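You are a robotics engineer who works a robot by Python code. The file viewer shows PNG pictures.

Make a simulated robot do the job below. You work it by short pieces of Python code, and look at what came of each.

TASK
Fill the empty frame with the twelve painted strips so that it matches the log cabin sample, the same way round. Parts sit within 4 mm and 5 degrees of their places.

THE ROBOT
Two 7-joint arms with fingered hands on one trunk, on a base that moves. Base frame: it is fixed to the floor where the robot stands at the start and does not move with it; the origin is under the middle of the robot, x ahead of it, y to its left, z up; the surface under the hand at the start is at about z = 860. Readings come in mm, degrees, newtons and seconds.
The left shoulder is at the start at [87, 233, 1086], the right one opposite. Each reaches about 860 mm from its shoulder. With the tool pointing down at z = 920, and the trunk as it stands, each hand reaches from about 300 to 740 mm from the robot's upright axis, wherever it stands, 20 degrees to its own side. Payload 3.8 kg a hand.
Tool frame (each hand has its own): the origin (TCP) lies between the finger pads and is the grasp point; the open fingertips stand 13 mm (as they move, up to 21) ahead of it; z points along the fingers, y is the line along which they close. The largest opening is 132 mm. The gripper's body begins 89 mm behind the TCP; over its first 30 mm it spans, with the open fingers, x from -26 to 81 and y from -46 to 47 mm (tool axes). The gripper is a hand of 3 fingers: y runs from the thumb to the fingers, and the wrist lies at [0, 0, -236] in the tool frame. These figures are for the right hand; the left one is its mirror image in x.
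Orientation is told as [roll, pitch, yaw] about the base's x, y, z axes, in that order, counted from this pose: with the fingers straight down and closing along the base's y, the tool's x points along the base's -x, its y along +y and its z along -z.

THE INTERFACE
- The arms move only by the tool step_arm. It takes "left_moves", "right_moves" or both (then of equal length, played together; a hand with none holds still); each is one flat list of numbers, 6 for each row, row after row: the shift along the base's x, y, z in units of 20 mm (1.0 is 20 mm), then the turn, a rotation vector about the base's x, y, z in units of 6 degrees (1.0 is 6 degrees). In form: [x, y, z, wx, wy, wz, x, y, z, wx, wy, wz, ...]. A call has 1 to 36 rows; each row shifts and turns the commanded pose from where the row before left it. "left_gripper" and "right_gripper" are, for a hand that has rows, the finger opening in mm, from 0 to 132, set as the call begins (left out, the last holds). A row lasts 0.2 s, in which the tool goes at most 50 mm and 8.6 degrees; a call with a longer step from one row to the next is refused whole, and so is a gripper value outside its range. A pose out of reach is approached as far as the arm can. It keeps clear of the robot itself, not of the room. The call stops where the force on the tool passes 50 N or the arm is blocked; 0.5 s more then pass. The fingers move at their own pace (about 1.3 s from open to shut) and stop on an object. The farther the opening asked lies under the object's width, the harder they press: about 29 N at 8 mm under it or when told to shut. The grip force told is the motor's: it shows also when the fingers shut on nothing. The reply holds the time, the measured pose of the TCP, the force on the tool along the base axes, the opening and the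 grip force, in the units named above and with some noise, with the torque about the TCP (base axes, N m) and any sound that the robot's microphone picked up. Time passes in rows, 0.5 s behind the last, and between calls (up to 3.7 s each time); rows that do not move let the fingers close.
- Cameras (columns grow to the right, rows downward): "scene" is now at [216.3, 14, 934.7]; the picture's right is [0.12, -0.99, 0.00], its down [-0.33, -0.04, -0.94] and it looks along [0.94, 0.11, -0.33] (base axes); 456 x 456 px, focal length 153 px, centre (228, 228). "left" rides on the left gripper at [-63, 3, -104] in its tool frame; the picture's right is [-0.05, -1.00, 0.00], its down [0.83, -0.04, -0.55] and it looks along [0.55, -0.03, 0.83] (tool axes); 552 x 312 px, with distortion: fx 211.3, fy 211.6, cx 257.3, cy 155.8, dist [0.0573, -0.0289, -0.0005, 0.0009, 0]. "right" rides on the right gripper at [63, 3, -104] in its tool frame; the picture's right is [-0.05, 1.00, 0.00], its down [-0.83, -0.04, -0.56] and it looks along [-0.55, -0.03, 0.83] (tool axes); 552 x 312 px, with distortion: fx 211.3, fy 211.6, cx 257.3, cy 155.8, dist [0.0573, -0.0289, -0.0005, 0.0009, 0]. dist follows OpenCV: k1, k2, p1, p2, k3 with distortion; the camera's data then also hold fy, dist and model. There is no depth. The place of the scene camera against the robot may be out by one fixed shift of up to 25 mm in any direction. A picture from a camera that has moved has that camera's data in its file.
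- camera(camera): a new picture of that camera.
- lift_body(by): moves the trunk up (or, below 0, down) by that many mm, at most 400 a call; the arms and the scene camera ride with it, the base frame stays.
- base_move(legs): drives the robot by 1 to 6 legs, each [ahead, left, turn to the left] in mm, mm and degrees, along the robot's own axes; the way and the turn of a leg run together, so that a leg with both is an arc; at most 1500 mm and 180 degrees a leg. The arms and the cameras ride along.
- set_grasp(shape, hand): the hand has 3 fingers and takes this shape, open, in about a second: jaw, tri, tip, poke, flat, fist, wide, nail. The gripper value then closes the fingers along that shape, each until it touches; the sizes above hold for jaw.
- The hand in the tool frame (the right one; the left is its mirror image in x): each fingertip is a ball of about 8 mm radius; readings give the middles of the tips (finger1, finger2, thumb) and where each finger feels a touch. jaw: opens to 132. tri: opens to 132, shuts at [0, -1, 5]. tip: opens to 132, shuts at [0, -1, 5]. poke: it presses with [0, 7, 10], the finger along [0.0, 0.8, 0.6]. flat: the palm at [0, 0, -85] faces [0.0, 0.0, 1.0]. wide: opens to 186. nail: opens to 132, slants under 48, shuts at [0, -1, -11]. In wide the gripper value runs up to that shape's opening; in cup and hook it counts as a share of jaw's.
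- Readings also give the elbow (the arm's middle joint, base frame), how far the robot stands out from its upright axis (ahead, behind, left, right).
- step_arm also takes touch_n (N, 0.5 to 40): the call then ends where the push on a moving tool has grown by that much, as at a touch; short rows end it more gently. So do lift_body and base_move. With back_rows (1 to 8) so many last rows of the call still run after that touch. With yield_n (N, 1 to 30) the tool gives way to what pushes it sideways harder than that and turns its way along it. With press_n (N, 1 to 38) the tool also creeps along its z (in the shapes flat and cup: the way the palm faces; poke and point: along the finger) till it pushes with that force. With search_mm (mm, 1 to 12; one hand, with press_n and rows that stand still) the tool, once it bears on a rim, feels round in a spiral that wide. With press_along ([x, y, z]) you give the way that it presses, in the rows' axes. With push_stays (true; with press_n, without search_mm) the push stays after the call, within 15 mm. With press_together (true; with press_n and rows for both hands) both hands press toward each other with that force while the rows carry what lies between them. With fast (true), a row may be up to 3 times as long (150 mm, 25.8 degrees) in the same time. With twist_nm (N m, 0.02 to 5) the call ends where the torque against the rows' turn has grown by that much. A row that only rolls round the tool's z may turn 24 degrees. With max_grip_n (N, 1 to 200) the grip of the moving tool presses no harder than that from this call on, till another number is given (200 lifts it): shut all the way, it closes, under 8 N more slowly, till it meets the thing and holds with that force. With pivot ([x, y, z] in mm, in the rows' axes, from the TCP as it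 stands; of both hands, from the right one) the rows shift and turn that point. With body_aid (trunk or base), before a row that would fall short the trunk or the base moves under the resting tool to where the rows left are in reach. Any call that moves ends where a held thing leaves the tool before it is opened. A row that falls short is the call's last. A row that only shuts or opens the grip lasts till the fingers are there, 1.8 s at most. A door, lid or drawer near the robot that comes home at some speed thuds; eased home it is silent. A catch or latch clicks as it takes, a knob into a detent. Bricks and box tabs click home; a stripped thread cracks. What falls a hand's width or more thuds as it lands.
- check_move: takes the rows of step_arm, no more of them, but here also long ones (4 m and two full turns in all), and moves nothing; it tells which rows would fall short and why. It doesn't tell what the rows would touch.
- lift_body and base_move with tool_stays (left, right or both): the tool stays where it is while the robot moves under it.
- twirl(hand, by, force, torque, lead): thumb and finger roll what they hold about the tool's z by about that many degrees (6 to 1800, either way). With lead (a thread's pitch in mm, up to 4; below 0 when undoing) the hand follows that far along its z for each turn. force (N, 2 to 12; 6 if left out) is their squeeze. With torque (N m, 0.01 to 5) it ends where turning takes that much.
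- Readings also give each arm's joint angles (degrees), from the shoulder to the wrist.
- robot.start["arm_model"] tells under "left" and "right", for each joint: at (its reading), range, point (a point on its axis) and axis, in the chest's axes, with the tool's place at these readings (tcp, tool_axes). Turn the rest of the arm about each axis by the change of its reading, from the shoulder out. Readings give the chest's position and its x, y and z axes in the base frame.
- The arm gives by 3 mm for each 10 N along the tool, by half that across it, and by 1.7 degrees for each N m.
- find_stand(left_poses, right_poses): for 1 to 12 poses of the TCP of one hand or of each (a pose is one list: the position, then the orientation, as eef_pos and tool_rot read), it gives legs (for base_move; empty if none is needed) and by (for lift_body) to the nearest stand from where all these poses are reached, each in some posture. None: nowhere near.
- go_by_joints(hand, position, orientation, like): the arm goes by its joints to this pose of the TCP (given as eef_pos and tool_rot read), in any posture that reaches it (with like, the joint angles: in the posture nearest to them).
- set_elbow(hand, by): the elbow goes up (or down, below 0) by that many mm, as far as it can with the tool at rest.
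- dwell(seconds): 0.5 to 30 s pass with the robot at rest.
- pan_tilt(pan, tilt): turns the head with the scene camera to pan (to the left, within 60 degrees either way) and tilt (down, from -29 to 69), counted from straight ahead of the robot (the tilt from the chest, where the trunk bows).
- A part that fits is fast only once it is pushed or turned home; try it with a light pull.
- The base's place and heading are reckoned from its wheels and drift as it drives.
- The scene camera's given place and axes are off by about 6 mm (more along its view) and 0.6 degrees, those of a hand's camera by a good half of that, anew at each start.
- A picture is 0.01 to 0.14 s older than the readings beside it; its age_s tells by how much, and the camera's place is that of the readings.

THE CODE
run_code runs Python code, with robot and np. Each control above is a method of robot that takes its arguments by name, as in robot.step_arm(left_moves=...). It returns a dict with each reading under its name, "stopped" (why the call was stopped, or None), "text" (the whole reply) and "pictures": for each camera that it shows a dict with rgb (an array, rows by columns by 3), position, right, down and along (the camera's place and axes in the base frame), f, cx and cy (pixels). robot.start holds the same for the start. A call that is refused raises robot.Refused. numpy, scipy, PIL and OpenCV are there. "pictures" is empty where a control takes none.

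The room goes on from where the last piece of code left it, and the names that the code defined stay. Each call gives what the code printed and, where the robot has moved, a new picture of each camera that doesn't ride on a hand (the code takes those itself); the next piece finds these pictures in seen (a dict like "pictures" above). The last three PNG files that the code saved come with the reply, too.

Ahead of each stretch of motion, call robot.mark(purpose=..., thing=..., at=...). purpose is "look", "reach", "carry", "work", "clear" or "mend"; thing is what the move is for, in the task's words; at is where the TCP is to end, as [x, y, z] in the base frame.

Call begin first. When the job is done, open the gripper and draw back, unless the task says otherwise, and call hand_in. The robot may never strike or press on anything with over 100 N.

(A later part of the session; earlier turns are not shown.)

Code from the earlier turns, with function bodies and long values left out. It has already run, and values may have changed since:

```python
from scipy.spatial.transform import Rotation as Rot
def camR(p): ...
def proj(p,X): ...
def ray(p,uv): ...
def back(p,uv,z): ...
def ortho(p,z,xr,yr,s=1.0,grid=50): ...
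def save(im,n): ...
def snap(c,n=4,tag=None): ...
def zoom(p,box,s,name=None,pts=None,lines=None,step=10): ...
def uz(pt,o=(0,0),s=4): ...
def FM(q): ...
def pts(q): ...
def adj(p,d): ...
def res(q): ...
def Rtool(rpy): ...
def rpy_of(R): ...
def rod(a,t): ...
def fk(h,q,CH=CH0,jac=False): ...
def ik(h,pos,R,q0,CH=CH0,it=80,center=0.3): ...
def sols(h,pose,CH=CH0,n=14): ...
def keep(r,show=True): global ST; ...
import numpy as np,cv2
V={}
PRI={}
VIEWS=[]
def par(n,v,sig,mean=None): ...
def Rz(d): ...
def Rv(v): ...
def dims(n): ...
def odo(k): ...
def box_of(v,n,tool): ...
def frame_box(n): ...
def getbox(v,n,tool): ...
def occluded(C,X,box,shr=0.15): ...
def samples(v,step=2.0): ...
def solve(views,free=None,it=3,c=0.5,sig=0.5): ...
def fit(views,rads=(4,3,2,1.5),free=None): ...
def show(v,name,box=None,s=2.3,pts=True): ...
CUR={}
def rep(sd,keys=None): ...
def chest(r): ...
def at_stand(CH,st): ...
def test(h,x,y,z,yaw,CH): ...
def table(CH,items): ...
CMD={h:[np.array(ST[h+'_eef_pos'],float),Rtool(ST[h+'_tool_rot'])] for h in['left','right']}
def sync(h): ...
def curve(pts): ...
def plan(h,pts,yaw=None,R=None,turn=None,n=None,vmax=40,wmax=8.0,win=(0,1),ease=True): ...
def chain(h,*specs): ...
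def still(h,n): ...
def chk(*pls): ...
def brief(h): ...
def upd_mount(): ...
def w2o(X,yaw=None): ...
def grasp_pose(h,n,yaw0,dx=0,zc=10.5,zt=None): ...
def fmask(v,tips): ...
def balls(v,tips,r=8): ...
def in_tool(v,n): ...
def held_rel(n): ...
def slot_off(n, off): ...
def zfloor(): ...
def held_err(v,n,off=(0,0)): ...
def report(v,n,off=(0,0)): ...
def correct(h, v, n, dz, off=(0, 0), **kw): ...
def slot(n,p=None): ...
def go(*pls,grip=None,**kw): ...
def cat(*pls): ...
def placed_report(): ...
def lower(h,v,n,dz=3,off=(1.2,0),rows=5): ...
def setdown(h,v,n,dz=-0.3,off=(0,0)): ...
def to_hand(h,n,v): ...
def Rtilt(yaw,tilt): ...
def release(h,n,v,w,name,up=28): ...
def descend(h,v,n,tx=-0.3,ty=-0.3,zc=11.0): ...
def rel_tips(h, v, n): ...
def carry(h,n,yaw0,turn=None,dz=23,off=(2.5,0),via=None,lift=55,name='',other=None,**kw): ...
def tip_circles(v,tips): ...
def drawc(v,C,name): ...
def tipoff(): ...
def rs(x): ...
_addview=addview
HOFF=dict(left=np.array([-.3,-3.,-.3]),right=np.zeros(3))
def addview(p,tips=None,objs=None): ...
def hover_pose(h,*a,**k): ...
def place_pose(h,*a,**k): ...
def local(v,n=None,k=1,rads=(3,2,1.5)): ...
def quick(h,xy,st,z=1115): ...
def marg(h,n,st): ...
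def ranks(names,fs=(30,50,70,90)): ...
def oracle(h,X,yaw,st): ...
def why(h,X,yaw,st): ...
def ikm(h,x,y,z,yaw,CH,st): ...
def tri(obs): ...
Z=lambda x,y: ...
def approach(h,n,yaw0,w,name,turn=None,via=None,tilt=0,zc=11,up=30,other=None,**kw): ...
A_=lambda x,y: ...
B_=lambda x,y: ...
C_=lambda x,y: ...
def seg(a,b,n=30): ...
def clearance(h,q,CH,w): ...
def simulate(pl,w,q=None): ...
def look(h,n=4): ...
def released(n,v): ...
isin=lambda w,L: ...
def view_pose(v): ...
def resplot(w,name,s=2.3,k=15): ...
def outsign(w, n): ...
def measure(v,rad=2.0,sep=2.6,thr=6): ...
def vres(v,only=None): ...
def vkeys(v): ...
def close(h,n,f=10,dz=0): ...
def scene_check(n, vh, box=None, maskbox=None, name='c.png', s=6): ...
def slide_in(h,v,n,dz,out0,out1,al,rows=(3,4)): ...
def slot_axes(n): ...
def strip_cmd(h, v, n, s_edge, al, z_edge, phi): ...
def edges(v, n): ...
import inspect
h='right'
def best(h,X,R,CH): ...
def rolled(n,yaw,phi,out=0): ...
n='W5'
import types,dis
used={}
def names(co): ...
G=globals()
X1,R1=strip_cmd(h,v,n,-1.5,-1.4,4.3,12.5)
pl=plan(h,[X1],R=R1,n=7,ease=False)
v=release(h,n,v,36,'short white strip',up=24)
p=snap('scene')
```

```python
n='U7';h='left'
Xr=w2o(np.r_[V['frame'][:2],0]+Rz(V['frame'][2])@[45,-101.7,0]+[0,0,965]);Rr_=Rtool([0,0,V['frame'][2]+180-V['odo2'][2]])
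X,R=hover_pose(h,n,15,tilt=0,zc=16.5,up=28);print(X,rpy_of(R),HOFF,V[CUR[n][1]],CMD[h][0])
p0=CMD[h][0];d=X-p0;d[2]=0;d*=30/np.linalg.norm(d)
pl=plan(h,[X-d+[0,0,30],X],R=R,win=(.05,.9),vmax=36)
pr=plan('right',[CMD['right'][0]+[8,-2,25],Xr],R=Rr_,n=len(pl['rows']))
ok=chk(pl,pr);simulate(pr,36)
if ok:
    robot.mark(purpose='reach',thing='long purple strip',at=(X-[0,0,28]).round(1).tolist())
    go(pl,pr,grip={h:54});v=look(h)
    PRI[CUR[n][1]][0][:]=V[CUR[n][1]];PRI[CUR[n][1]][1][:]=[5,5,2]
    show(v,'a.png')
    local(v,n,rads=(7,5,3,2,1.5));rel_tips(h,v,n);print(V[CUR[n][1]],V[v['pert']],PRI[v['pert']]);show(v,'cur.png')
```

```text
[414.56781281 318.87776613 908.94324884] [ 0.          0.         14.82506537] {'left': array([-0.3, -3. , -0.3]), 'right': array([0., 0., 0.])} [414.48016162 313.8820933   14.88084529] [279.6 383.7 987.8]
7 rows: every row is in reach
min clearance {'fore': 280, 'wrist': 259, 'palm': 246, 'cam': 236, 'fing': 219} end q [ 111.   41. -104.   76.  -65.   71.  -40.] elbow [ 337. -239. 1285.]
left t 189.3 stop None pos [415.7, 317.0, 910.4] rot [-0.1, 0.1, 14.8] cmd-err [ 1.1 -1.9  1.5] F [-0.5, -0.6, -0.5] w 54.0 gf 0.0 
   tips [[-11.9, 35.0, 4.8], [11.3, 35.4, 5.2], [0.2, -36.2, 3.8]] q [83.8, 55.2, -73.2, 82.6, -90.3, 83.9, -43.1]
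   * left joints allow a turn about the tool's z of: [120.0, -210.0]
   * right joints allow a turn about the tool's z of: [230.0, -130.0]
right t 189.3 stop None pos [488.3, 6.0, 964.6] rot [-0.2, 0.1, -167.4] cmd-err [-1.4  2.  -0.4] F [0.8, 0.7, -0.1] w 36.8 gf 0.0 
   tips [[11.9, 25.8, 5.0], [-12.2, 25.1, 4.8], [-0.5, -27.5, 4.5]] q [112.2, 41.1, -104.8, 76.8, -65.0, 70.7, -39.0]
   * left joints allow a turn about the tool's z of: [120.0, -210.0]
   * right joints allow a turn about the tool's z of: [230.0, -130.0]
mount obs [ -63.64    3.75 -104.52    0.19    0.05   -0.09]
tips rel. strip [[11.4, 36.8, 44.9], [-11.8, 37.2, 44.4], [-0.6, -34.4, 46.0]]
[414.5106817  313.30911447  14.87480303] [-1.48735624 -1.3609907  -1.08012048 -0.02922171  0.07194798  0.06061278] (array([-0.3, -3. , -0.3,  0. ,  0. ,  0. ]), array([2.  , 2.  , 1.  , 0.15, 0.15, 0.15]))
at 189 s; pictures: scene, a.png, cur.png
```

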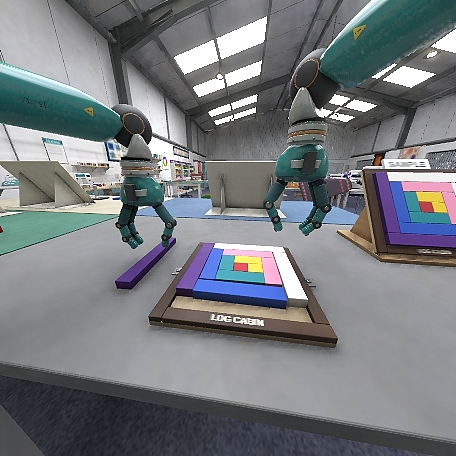

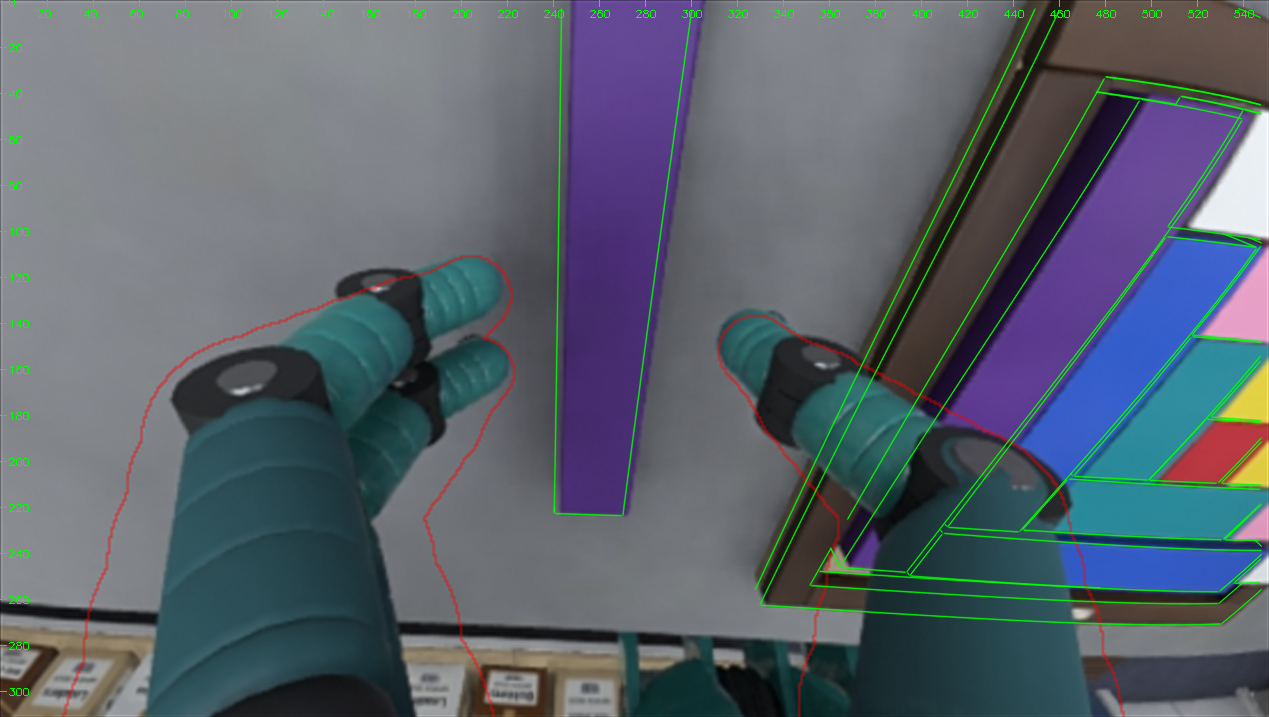

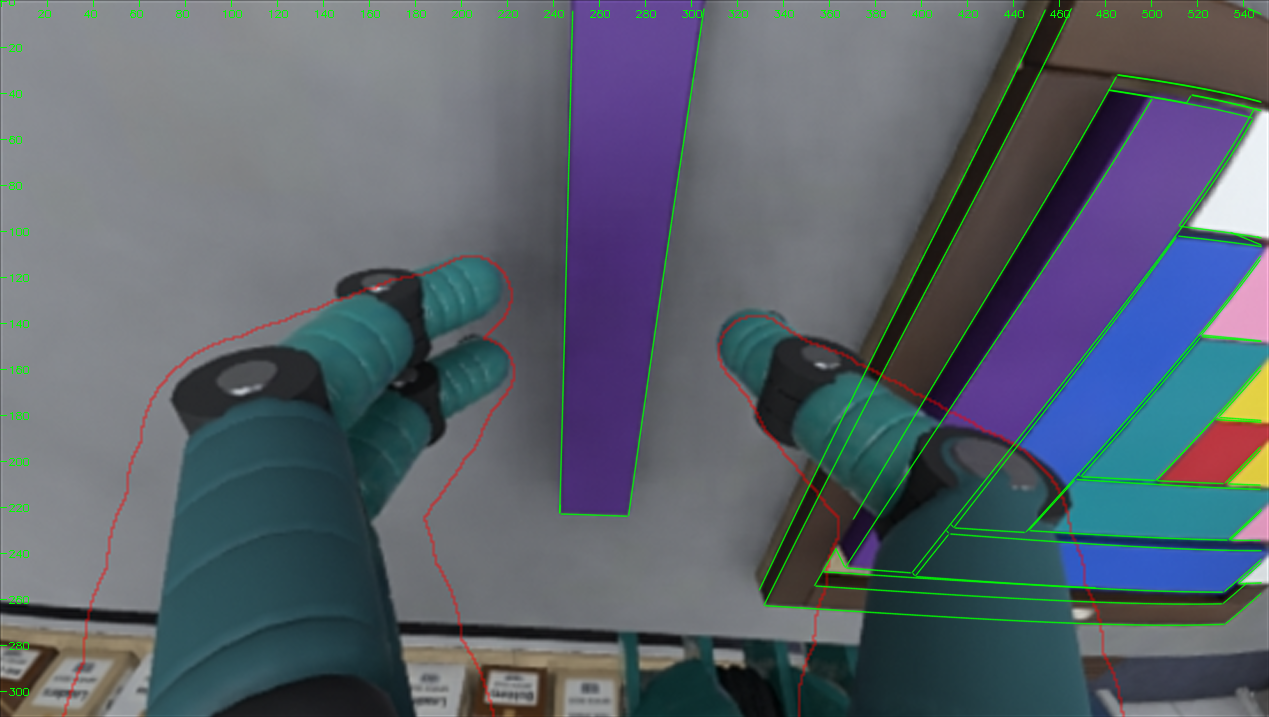

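```python
v,T=descend(h,v,n,tx=0,ty=-.3,zc=16.6);print(in_tool(v,n)[0],V[v['pert']]);show(v,'cur.png')
vr=look('right',8);local(vr,None,rads=(4,3,2,1.5));placed_report();print(V[vr['pert']]);show(vr,'r.png')
```

```text
descend [  0.8  -1.3 -28.4] -0.1
left t 190.8 stop None pos [416.3, 318.5, 880.8] rot [-0.2, 0.0, 14.7] cmd-err [0.9 1.  0.3] F [0.4, 0.2, 0.1] w 54.0 gf 0.2 
   tips [[-11.9, 35.0, 4.8], [11.3, 35.4, 5.2], [0.2, -36.2, 3.8]] q [81.5, 53.8, -74.1, 81.6, -92.1, 81.2, -43.2]
   * left joints allow a turn about the tool's z of: [120.0, -210.0]
mount obs [ -64.05    1.44 -104.61    0.09    0.07   -0.26]
tips rel. strip [[11.0, 36.5, 15.9], [-12.2, 36.7, 15.5], [-0.7, -34.8, 17.0]]
[-0.68490564 -1.38646945 12.11734625] [-2.88882675 -1.38323145 -0.63283719 -0.0030566   0.04213246  0.042842  ]
mount obs [  62.48    5.16 -104.61   -0.02    0.15    0.25]
Y1 [ 0.06 -0.44] -0.04 | Y2 [-0.28 -0.76] -0.33 | T2 [-0.17 -0.52] 0.7 | T3 [-1.08  0.25] -0.25 | P3 [-1.31  0.2 ] -0.24 | P4 [-1.04 -0.74] -0.27 | B4 [-0.52 -0.11] 0.11 | B5 [-5.91  0.09] -0.82 | W5 [-1.12 -1.78] -0.14 | W6 [-1.29  1.26] -0.5 | U6 [-2.31  0.8 ] -0.43 | 
[-0.12522004  1.76803823 -1.18195126  0.01125631  0.02505854  0.20013284]
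at 191 s; pictures: scene, cur.png, r.png
```

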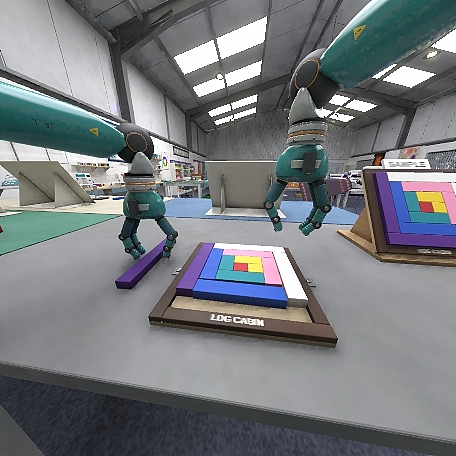

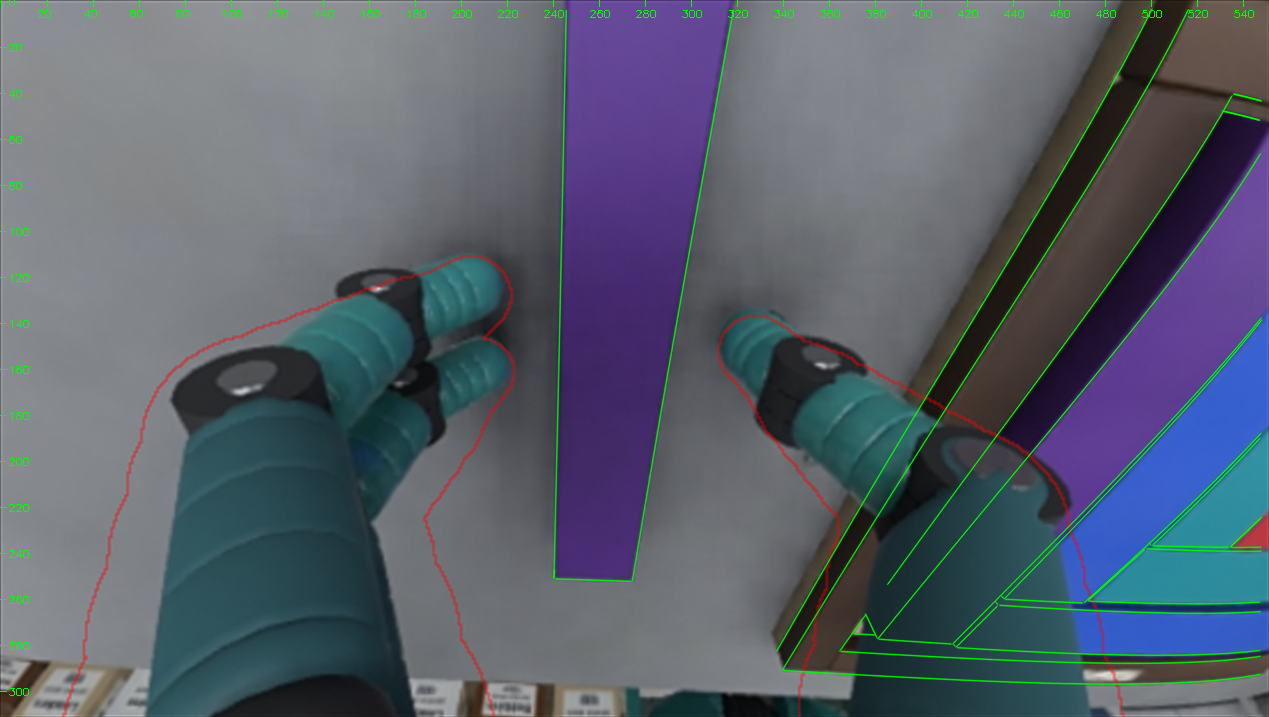

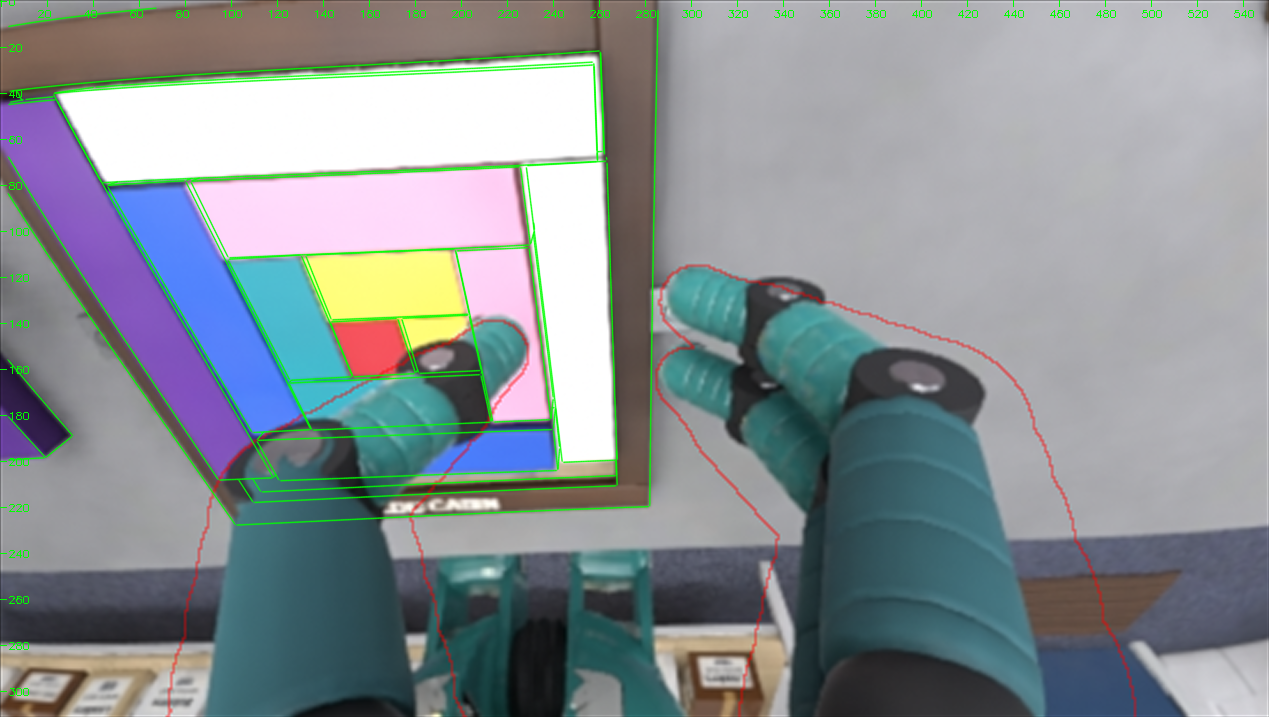

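```python
v=close(h,n,10);rel_tips(h,v,n);show(v,'cur.png')
X,R=place_pose(h,n,103,22.5,(12,0));print(X,rpy_of(R));p0=CMD[h][0]
pl=plan(h,[p0+[-3,-3,42],X+[0,32,26],X],R=R,turn=88,win=(.12,.9),vmax=36);chk(pl);simulate(pl,26)
```

```text
left t 192.7 stop None pos [416.2, 318.5, 881.1] rot [-0.2, 0.0, 14.7] cmd-err [0.8 1.  0.6] F [-0.1, 1.0, -0.9] w 24.4 gf 9.5 
   tips [[-12.1, 21.0, 5.6], [12.2, 21.8, 6.1], [0.7, -21.6, 4.2]] q [81.5, 53.9, -74.1, 81.7, -92.1, 81.2, -43.2]
   * left_touch: [[-11.6, 15.4, 5.5], [12.1, 14.4, 5.5], [0.5, -14.9, 5.3]]
   * left joints allow a turn about the tool's z of: [120.0, -210.0]
mount obs [ -64.05    1.44 -104.61    0.12    0.07   -0.25]
gripped [-1.82 -0.23 11.55] 0.11
tips rel. strip [[10.2, 21.3, 14.6], [-14.1, 22.0, 14.1], [-2.5, -21.4, 16.1]]
[324.43225859  71.90000254 911.06962567] [  0.           0.         102.85530689]
17 rows: every row is in reach
min clearance {'fore': 444, 'wrist': 412, 'palm': 392, 'cam': 470, 'fing': 381} end q [ 90.  34. -75. 104. -95.  87.  88.] elbow [ 219.  351. 1166.]
at 193 s; pictures: scene, cur.png
```

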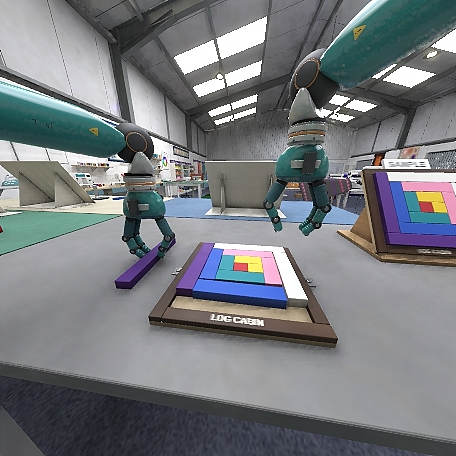

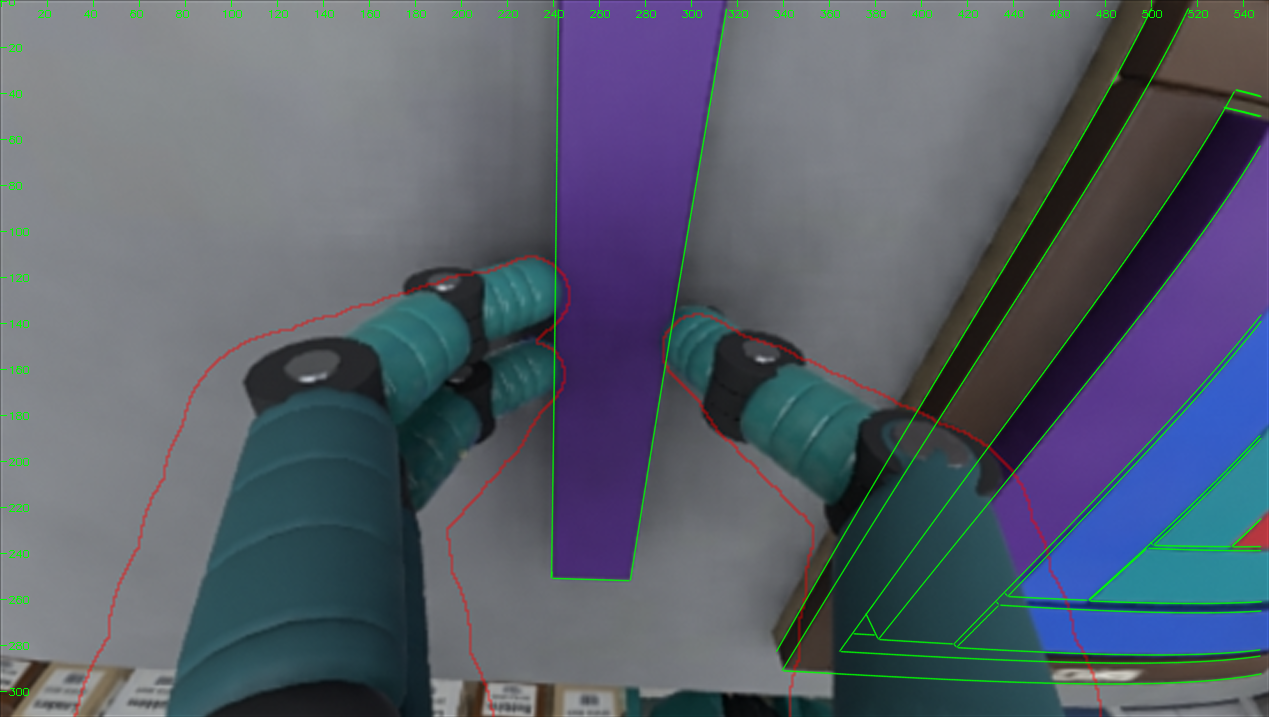

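```python
robot.mark(purpose='carry',thing='long purple strip',at=(X+Rz(12.8)@[12,0,-15]).round(1).tolist())
go(pl);v=look(h,8);PRI[v['pert']][1][:]=[2,2,1,.15,.15,.15];local(v,n,rads=(5,3,2,1.5));report(v,n);edges(v,n);print(V[v['pert']]);placed_report();show(v,'cur.png')
pr_=snap('right',8);zoom(pr_,(160,170,320,260),7,'r.png')
ps_=snap('scene',8);zoom(ps_,(140,250,350,360),6,'z.png')
```

```text
left t 196.5 stop None pos [325.7, 71.6, 911.8] rot [-0.1, -0.1, 102.9] cmd-err [ 1.3 -0.3  0.7] F [-0.4, 0.5, -0.4] w 24.4 gf 10.4 
   tips [[-12.1, 21.0, 5.6], [12.5, 20.6, 6.1], [0.7, -21.6, 4.2]] q [89.5, 33.8, -75.4, 103.1, -94.9, 86.7, 87.6]
   * left_touch: [[-12.4, 15.2, 4.2], [11.9, 14.9, 5.6], [-0.1, -14.8, 5.1]]
   * left joints allow a turn about the tool's z of: [260.0, -80.0]
mount obs [ -62.17    3.06 -103.9     0.23   -0.03   -0.2 ]
U7 err (a,b,z) [-9.98  0.12 22.2 ] yaw 0.47 tilt [0.7  0.04] in hand [-1.91 -0.94 11.76  0.01 -0.38 -0.27]
inner [[84.58, -104.1, 20.91], [86.29, 104.79, 23.47]] outer [[113.6, -104.34, 20.94], [115.31, 104.55, 23.49]] rim 105.74
[-0.18973142 -0.83109269 -0.30019765  0.0346294  -0.11442532  0.00848207]
Y1 [ 0.78 -0.44] -0.13 | Y2 [-0.28 -0.14] -0.34 | T2 [-0.17 -0.78] 0.49 | T3 [-0.19  0.25] -0.28 | P3 [-1.02  0.2 ] -0.21 | P4 [-1.04 -0.23] -0.32 | B4 [-1.45  0.1 ] 0.21 | B5 [-5.3   0.07] -1.41 | W5 [-0.49 -1.57] -0.37 | W6 [-0.45  1.21] 0.03 | U6 [-2.31  0.57] -0.52 |
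at 197 s; pictures: scene, cur.png, r.png, z.png
```

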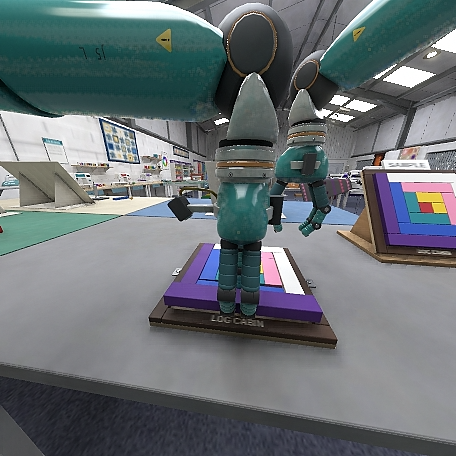

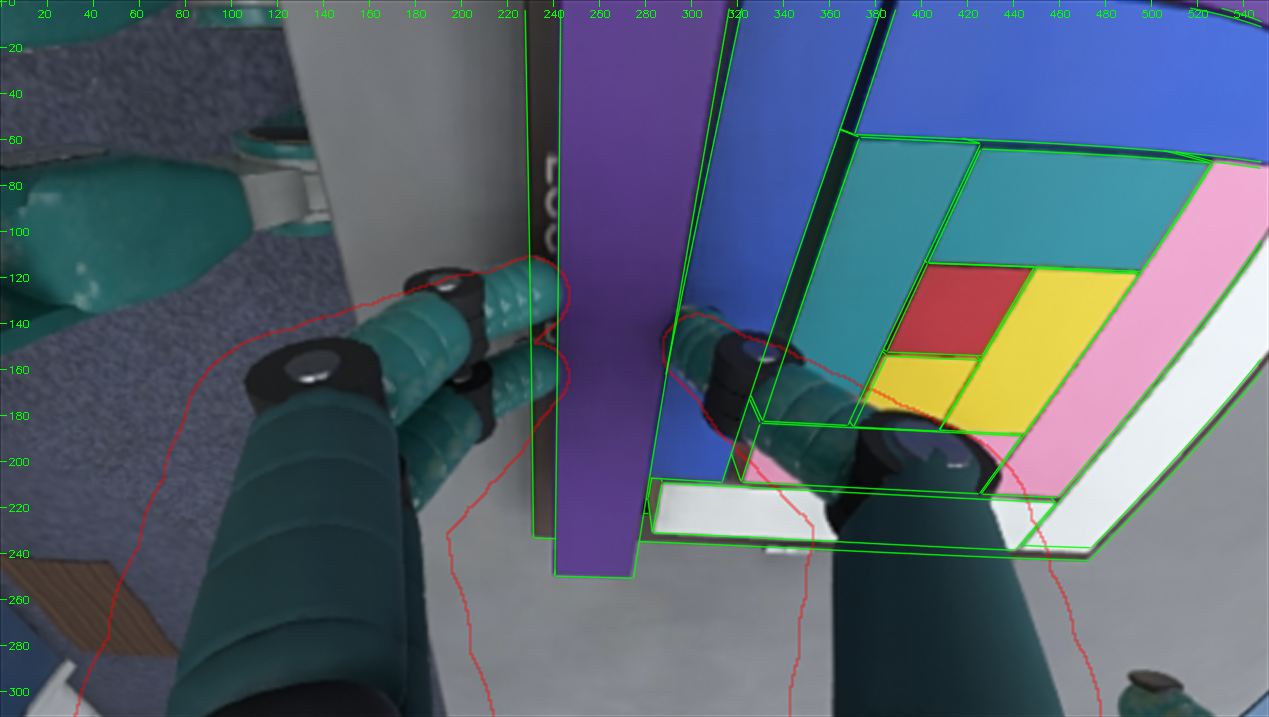

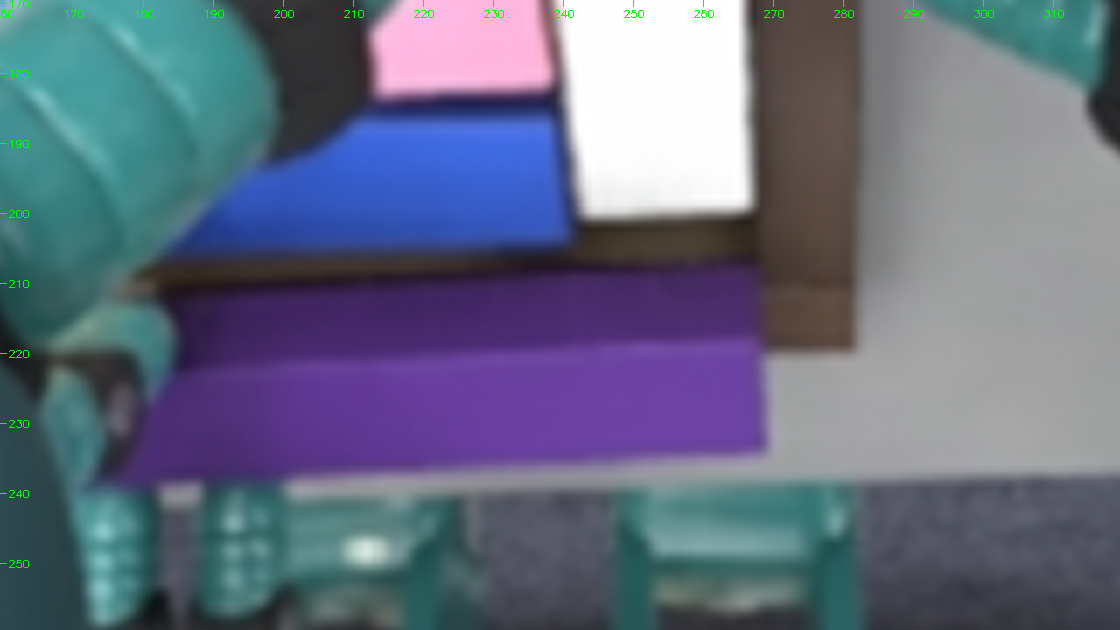

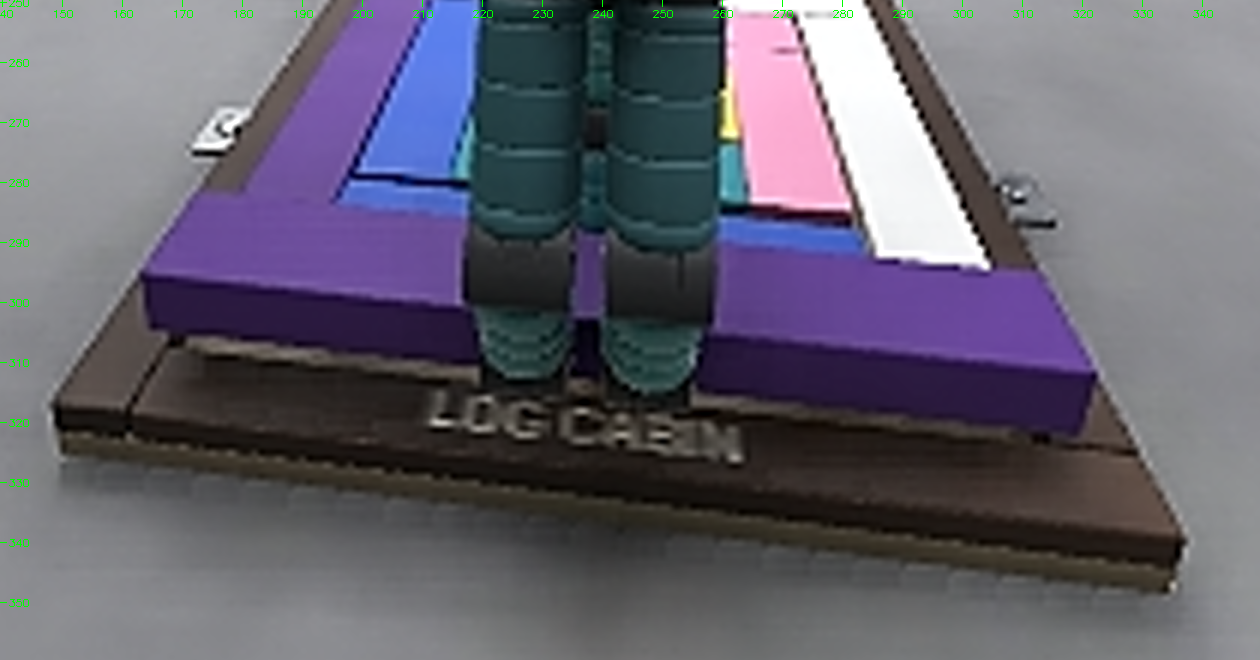

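```python
par('tmp',[100,200,900,30,2,3],[1]*6)
vv=dict(v);vv['objs']={'U7':('free','tmp')}
Rb_,tb_,hh_=box_of(vv,'U7',None);print(tb_,hh_,Rot.from_matrix(Rb_).as_euler('xyz',degrees=True),Rot.from_matrix(Rb_@Rz(-30)).as_rotvec(degrees=True),Rot.from_matrix(Rz(-30)@Rb_).as_rotvec(degrees=True))
print(v['mask'].shape,type(v['M']),len(v['img']))
print([k for k in V if '_' not in k and not k[-1].isdigit()], V['fd'],V['strip'],V['z'],V['frame'])
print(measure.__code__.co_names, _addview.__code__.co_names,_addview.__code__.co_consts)
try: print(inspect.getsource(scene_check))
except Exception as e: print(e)
vs=look('scene',8);print(vs['pert'],V[vs['pert']],PRI[vs['pert']]);show(vs,'s.png',box=(110,220,360,370),s=5)
```

```text
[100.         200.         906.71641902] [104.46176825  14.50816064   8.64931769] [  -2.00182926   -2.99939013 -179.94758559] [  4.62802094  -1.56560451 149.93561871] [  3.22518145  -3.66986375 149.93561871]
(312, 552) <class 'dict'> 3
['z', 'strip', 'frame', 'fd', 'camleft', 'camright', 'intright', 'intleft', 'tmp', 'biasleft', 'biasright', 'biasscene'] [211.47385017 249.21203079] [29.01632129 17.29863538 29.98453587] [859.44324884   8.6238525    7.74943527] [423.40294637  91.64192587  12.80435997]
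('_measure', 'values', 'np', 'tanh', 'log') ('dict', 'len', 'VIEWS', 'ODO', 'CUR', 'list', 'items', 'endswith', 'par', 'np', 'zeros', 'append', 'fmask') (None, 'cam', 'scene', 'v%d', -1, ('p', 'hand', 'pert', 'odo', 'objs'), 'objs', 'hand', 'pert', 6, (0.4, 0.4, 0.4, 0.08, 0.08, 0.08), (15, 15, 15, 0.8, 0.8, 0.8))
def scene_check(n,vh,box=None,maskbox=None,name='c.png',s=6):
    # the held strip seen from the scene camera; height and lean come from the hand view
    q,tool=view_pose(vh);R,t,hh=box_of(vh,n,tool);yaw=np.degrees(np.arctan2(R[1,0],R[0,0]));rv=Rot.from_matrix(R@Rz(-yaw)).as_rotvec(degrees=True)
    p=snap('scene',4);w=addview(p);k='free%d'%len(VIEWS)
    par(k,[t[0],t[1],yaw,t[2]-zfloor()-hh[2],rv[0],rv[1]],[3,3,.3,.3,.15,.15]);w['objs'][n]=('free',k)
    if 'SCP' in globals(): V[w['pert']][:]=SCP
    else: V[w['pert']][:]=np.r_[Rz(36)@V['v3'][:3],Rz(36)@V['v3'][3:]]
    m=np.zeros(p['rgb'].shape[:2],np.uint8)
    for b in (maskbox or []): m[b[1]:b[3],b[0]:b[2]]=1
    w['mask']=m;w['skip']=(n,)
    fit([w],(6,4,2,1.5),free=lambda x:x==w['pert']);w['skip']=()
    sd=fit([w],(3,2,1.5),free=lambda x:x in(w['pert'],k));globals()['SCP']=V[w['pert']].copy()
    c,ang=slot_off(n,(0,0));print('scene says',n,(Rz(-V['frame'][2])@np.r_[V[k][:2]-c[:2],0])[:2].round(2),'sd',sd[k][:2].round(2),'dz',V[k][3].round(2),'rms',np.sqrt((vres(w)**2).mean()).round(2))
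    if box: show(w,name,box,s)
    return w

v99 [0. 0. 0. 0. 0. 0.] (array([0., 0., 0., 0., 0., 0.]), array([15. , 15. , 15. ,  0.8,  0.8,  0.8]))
at 197 s; pictures: s.png
```

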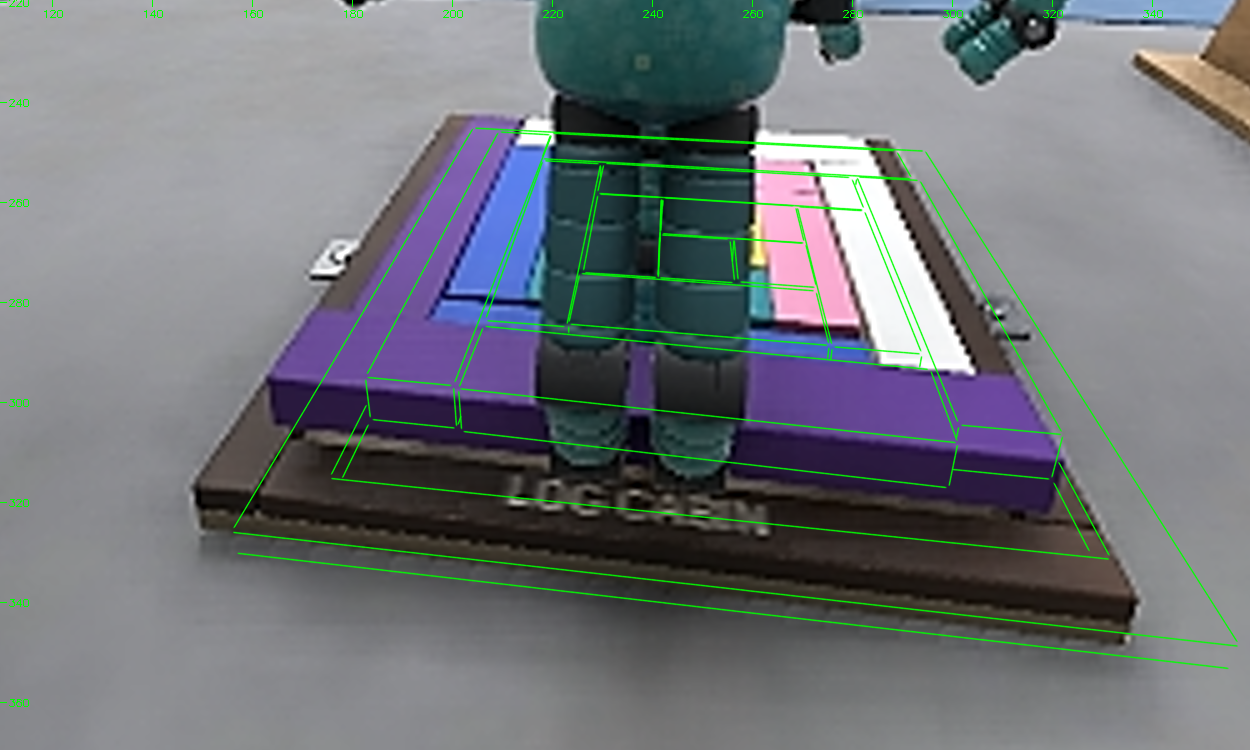

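```python
from scipy.optimize import least_squares
Fc=np.r_[V['frame'][:2],zfloor()+V['z'][2]];Rf=Rz(V['frame'][2]);ho=V['fd'][1]/2
PW=np.array([Fc+Rf@[a_*ho,b_*ho,0] for a_,b_ in((-1,1),(-1,-1),(1,1),(1,-1))]);PI_=np.array([[149.1,316.7],[337.2,340.2],[199.6,243.2],[287.6,248.2]])-.5
def rs_(x):
    V[vs['pert']][:]=x;q_,_=view_pose(vs);return np.r_[(np.asarray(proj(q_,PW))[:,:2]-PI_).ravel()/.5,x/PRI[vs['pert']][1]]
s_=least_squares(rs_,np.zeros(6));print(s_.x.round(2),rs_(s_.x).round(2));SCP=s_.x.copy()
def tri(n,vh,maskS=((215,0,266,318),),maskR=((0,175,186,312),),pr=[3,3,.5,1.5,.6,.6]):
    q_,tool=view_pose(vh);R_,t_,hh_=box_of(vh,n,tool);yaw=np.degrees(np.arctan2(R_[1,0],R_[0,0]));rv=Rot.from_matrix(R_@Rz(-yaw)).as_rotvec(degrees=True)
    k_='free%d'%len(VIEWS);par(k_,[t_[0],t_[1],yaw,t_[2]-zfloor()-hh_[2],rv[0],rv[1]],pr)
    ws=look('scene',8);V[ws['pert']][:]=SCP;ws['mask']=np.zeros(ws['p']['rgb'].shape[:2],np.uint8)
    wr=look('right',8);V[wr['pert']][:]=V[vr['pert']];PRI[wr['pert']][1][:]=[2,2,1.5,.2,.2,.2]
    for w_,ms in((ws,maskS),(wr,maskR)):
        w_['objs'][n]=('free',k_);w_['skip']=(n,)
        for b in ms: w_['mask'][b[1]:b[3],b[0]:b[2]]=1
        fit([w_],(3,2,1.5),free=lambda x:x==w_['pert']);w_['skip']=()
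    globals()['SCP']=V[ws['pert']].copy()
    out={}
    for nm,vs_ in(('scene',[ws]),('right',[wr]),('both',[ws,wr])):
        V[k_][:]=PRI[k_][0];sd=fit(vs_,(3,2,1.5,1.2),free=lambda x:x==k_);print(nm,'sd',sd[k_].round(2),'rms',[np.sqrt((vres(w_)**2).mean()).round(2) for w_ in vs_]);out[nm]=edges(ws,n)
    return ws,wr,k_
print('left');edges(v,n)
ws,wr,kf=tri(n,v)
show(ws,'s.png',box=(140,230,350,360),s=6);show(wr,'r.png',box=(160,170,320,260),s=7)
```

```text
[ -6.32 -16.14   0.46  -0.92  -0.01   0.12] [-0.45  0.72 -0.07 -0.65  0.94 -0.67  0.22  0.69 -0.42 -1.08  0.03 -1.15 -0.01  0.16]
left
inner [[84.58, -104.1, 20.91], [86.29, 104.79, 23.47]] outer [[113.6, -104.34, 20.94], [115.31, 104.55, 23.49]] rim 105.74
mount obs [  62.66    5.16 -104.5    -0.11    0.16    0.24]
scene sd [0.39 0.41 0.37 0.32 0.38 0.45] rms [np.float64(0.36)]
inner [[84.96, -106.14, 20.0], [86.12, 102.75, 23.42]] outer [[113.98, -106.31, 20.25], [115.14, 102.59, 23.67]] rim 105.74
right sd [1.67 2.94 0.43 1.18 0.4  0.47] rms [np.float64(0.35)]
inner [[82.97, -104.12, 21.42], [84.83, 104.79, 23.65]] outer [[111.99, -104.38, 21.74], [113.85, 104.52, 23.96]] rim 105.74
both sd [0.2  0.26 0.17 0.18 0.18 0.37] rms [np.float64(0.36), np.float64(0.35)]
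inner [[85.04, -105.8, 19.8], [85.75, 103.1, 22.83]] outer [[114.05, -105.91, 20.27], [114.77, 102.99, 23.29]] rim 105.74
at 197 s; pictures: s.png, r.png
```

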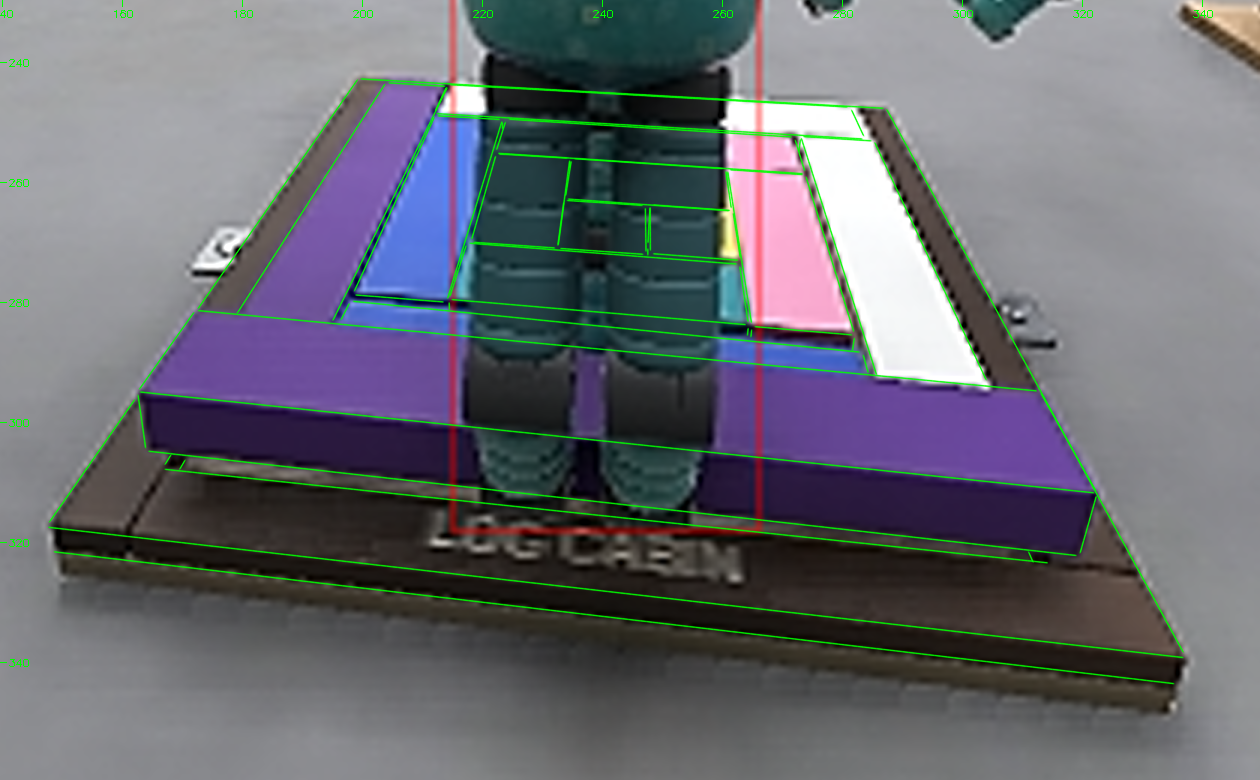

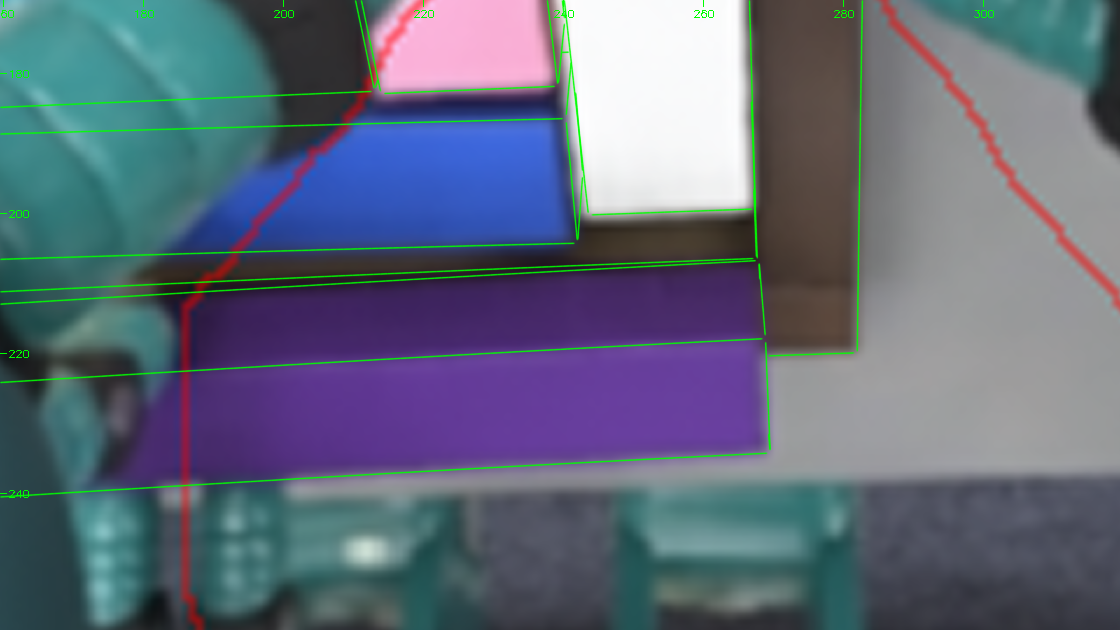

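```python
from scipy.ndimage import map_coordinates
def scan_b(w_,a_,z_,b0,half=4,ch=None):
    # edge position along b (frame axes) at given a's and heights over the floor
    q_,_=view_pose(w_);img=q_['rgb'].astype(float);bs=np.arange(b0-half,b0+half+.01,.1);prof=0
    for aa,zz in zip(a_,z_):
        Pw=np.r_[V['frame'][:2],zfloor()]+np.c_[np.full(len(bs),aa),bs,np.full(len(bs),zz)]@Rz(V['frame'][2]).T;uv=np.asarray(proj(q_,Pw))
        prof=prof+np.stack([map_coordinates(img[...,c_],[uv[:,1],uv[:,0]],order=3,mode='nearest') for c_ in range(3)],1)/len(a_)
    lo,hi=prof[:8].mean(0),prof[-8:].mean(0);f_=(prof-lo)@(hi-lo)/((hi-lo)@(hi-lo));y_=prof@[.3,.59,.11];fy=(y_-y_[:8].mean())/(y_[-8:].mean()-y_[:8].mean())
    return round(bs[np.abs(f_-.5).argmin()],2),round(bs[np.abs(fy-.5).argmin()],2),lo.round(),hi.round()
aa=np.linspace(-92,-110,12)
print('U7 end top',scan_b(wr,aa,np.full(12,37.3),-105.5))
print('frame outer',scan_b(wr,np.linspace(-100,-120,12),np.full(12,7.75),-124.6))
print('rim inner',scan_b(wr,np.linspace(-92,-102,12),np.full(12,7.75),-105.7))
print('W5 outer',scan_b(wr,np.linspace(-40,-70,12),np.full(12,17.3),-105.7),'W5 inner',scan_b(wr,np.linspace(-10,-35,12),np.full(12,17.3),-77,half=2))
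q_,_=view_pose(wr);print('right cam',Rz(-V['frame'][2])@(q_['position']-np.r_[V['frame'][:2],zfloor()]))
vl2=dict(v);vl2['objs']=dict(v['objs']);vl2['objs'][n]=('free',kf)
sd=fit([ws,wr,vl2],(2,1.5,1.2),free=lambda x:x==kf);print(sd[kf].round(2));edges(vl2,n);print(V[kf])
```

```text
U7 end top (np.float64(-105.7), np.float64(-105.7), array([154., 155., 157.]), array([103.,  63., 156.]))
frame outer (np.float64(-124.4), np.float64(-124.4), array([137., 137., 140.]), array([85., 68., 59.]))
rim inner (np.float64(-106.8), np.float64(-107.0), array([69., 55., 48.]), array([54., 39., 51.]))
W5 outer (np.float64(-105.0), np.float64(-105.0), array([80., 67., 62.]), array([249., 249., 250.])) W5 inner (np.float64(-76.0), np.float64(-76.0), array([251., 251., 252.]), array([180., 159., 162.]))
right cam [ 111.5515819  -102.06925196  202.60432583]
[0.1  0.21 0.08 0.14 0.15 0.36]
inner [[84.9, -105.76, 19.7], [86.1, 103.13, 23.18]] outer [[113.92, -105.94, 20.08], [115.11, 102.95, 23.56]] rim 105.74
[326.33895457  67.99399667 103.13833762  21.62849279   0.75706557   0.95557637]
at 197 s; pictures: none, as the robot has not moved
```

```python
k=to_hand(h,n,vl2);PRI[k][1][:]=[.1,.15,.1,.2,.1,.1];v['objs'][n]=('hand',k);print(V[k]);edges(v,n)
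Xa,Ra_=strip_cmd(h,v,n,10.3,0,12.6,0);Xb,Rb_=strip_cmd(h,v,n,-1.4,0,12.6,0);print(Xa-CMD[h][0],Xb-Xa,rpy_of(Rb_))
pl=chain(h,dict(pts=[Xa],R=Ra_,n=3,ease=False),dict(pts=[Xb],R=Rb_,n=6,ease=False))
if chk(pl):
    robot.mark(purpose='carry',thing='long purple strip',at=Xb.round(1).tolist())
    go(pl,touch_n=5)
    g_=V[CUR['B5'][1]].copy();g_[:2]=slot('B5')[:2];g_[2]+=1.3;par('B5_p',g_,[2,1.5,1]);CUR['B5']=('floor','B5_p')
    v=look(h,8);PRI[v['pert']][1][:]=[2,2,1,.15,.15,.15]
    fit([v],(4,3,2,1.5),free=lambda x:x in(v['pert'],'B5_p',k));local(v,n,rads=(2,1.5));report(v,n);edges(v,n);placed_report();show(v,'cur.png')
    ws,wr,kf=tri(n,v,maskS=((215,0,266,312),));show(ws,'s.png',box=(140,230,350,360),s=6);show(wr,'r.png',box=(160,170,320,260),s=7)
```

```text
[-0.24093013 -0.97199414 12.32291226  0.          0.          0.        ]
inner [[84.91, -105.75, 19.69], [86.09, 103.12, 23.18]] outer [[113.92, -105.93, 20.08], [115.1, 102.94, 23.57]] rim 105.74
[-0.90333457  1.60059786 -9.03973349] [11.41156914  2.58187718  0.        ] [ -0.76232977   0.95141012 102.51499968]
9 rows: every row is in reach
left t 198.8 stop None pos [334.8, 75.5, 905.0] rot [-0.7, 0.8, 102.6] cmd-err [-0.1 -0.6  3. ] F [0.2, 1.1, -0.6] w 24.4 gf 10.0 
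   tips [[-12.1, 21.0, 5.6], [12.5, 20.6, 6.1], [0.7, -21.6, 4.2]] q [88.5, 34.3, -75.6, 101.9, -96.2, 85.2, 85.3]
   * left_touch: [[-12.0, 15.1, 5.2], [11.1, 15.4, 6.1], [0.2, -15.0, 4.9]]
   * left joints allow a turn about the tool's z of: [250.0, -90.0]
mount obs [ -63.65    3.44 -103.85    0.13    0.03   -0.01]
U7 err (a,b,z) [ 1.01  0.16 13.82] yaw -0.03 tilt [-0.11  0.16] in hand [-0.22 -1.02 12.3  -0.02  0.06 -0.06]
inner [[74.51, -104.31, 13.98], [74.41, 104.59, 13.59]] outer [[103.52, -104.3, 14.06], [103.42, 104.61, 13.67]] rim 105.74
Y1 [ 0.56 -0.44] -0.09 | Y2 [-0.28 -0.14] -0.34 | T2 [-0.17 -0.85] 0.44 | T3 [0.08 0.25] -0.2 | P3 [-1.02  0.2 ] -0.21 | P4 [-1.04  0.15] -0.26 | B4 [-1.45  0.06] 0.18 | B5 [0. 0.] -0.11 | W5 [-0.49 -1.63] -0.25 | W6 [0.07 1.21] 0.13 | U6 [-2.31  0.63] -0.48 | 
mount obs [  62.68    5.06 -104.5    -0.11    0.16    0.24]
scene sd [0.52 0.4  0.38 0.48 0.38 0.46] rms [np.float64(0.36)]
inner [[74.41, -103.8, 14.12], [74.83, 105.12, 12.94]] outer [[103.43, -103.85, 14.28], [103.84, 105.07, 13.09]] rim 105.74
right sd [1.56 2.95 0.42 1.19 0.41 0.47] rms [np.float64(0.41)]
inner [[74.04, -104.34, 14.75], [73.88, 104.58, 13.77]] outer [[103.05, -104.32, 15.04], [102.89, 104.6, 14.05]] rim 105.74
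both sd [0.2  0.26 0.18 0.21 0.2  0.38] rms [np.float64(0.36), np.float64(0.4)]
inner [[74.66, -103.73, 14.21], [74.93, 105.19, 12.84]] outer [[103.68, -103.77, 14.54], [103.94, 105.15, 13.16]] rim 105.74
at 199 s; pictures: scene, cur.png, s.png, r.png
```

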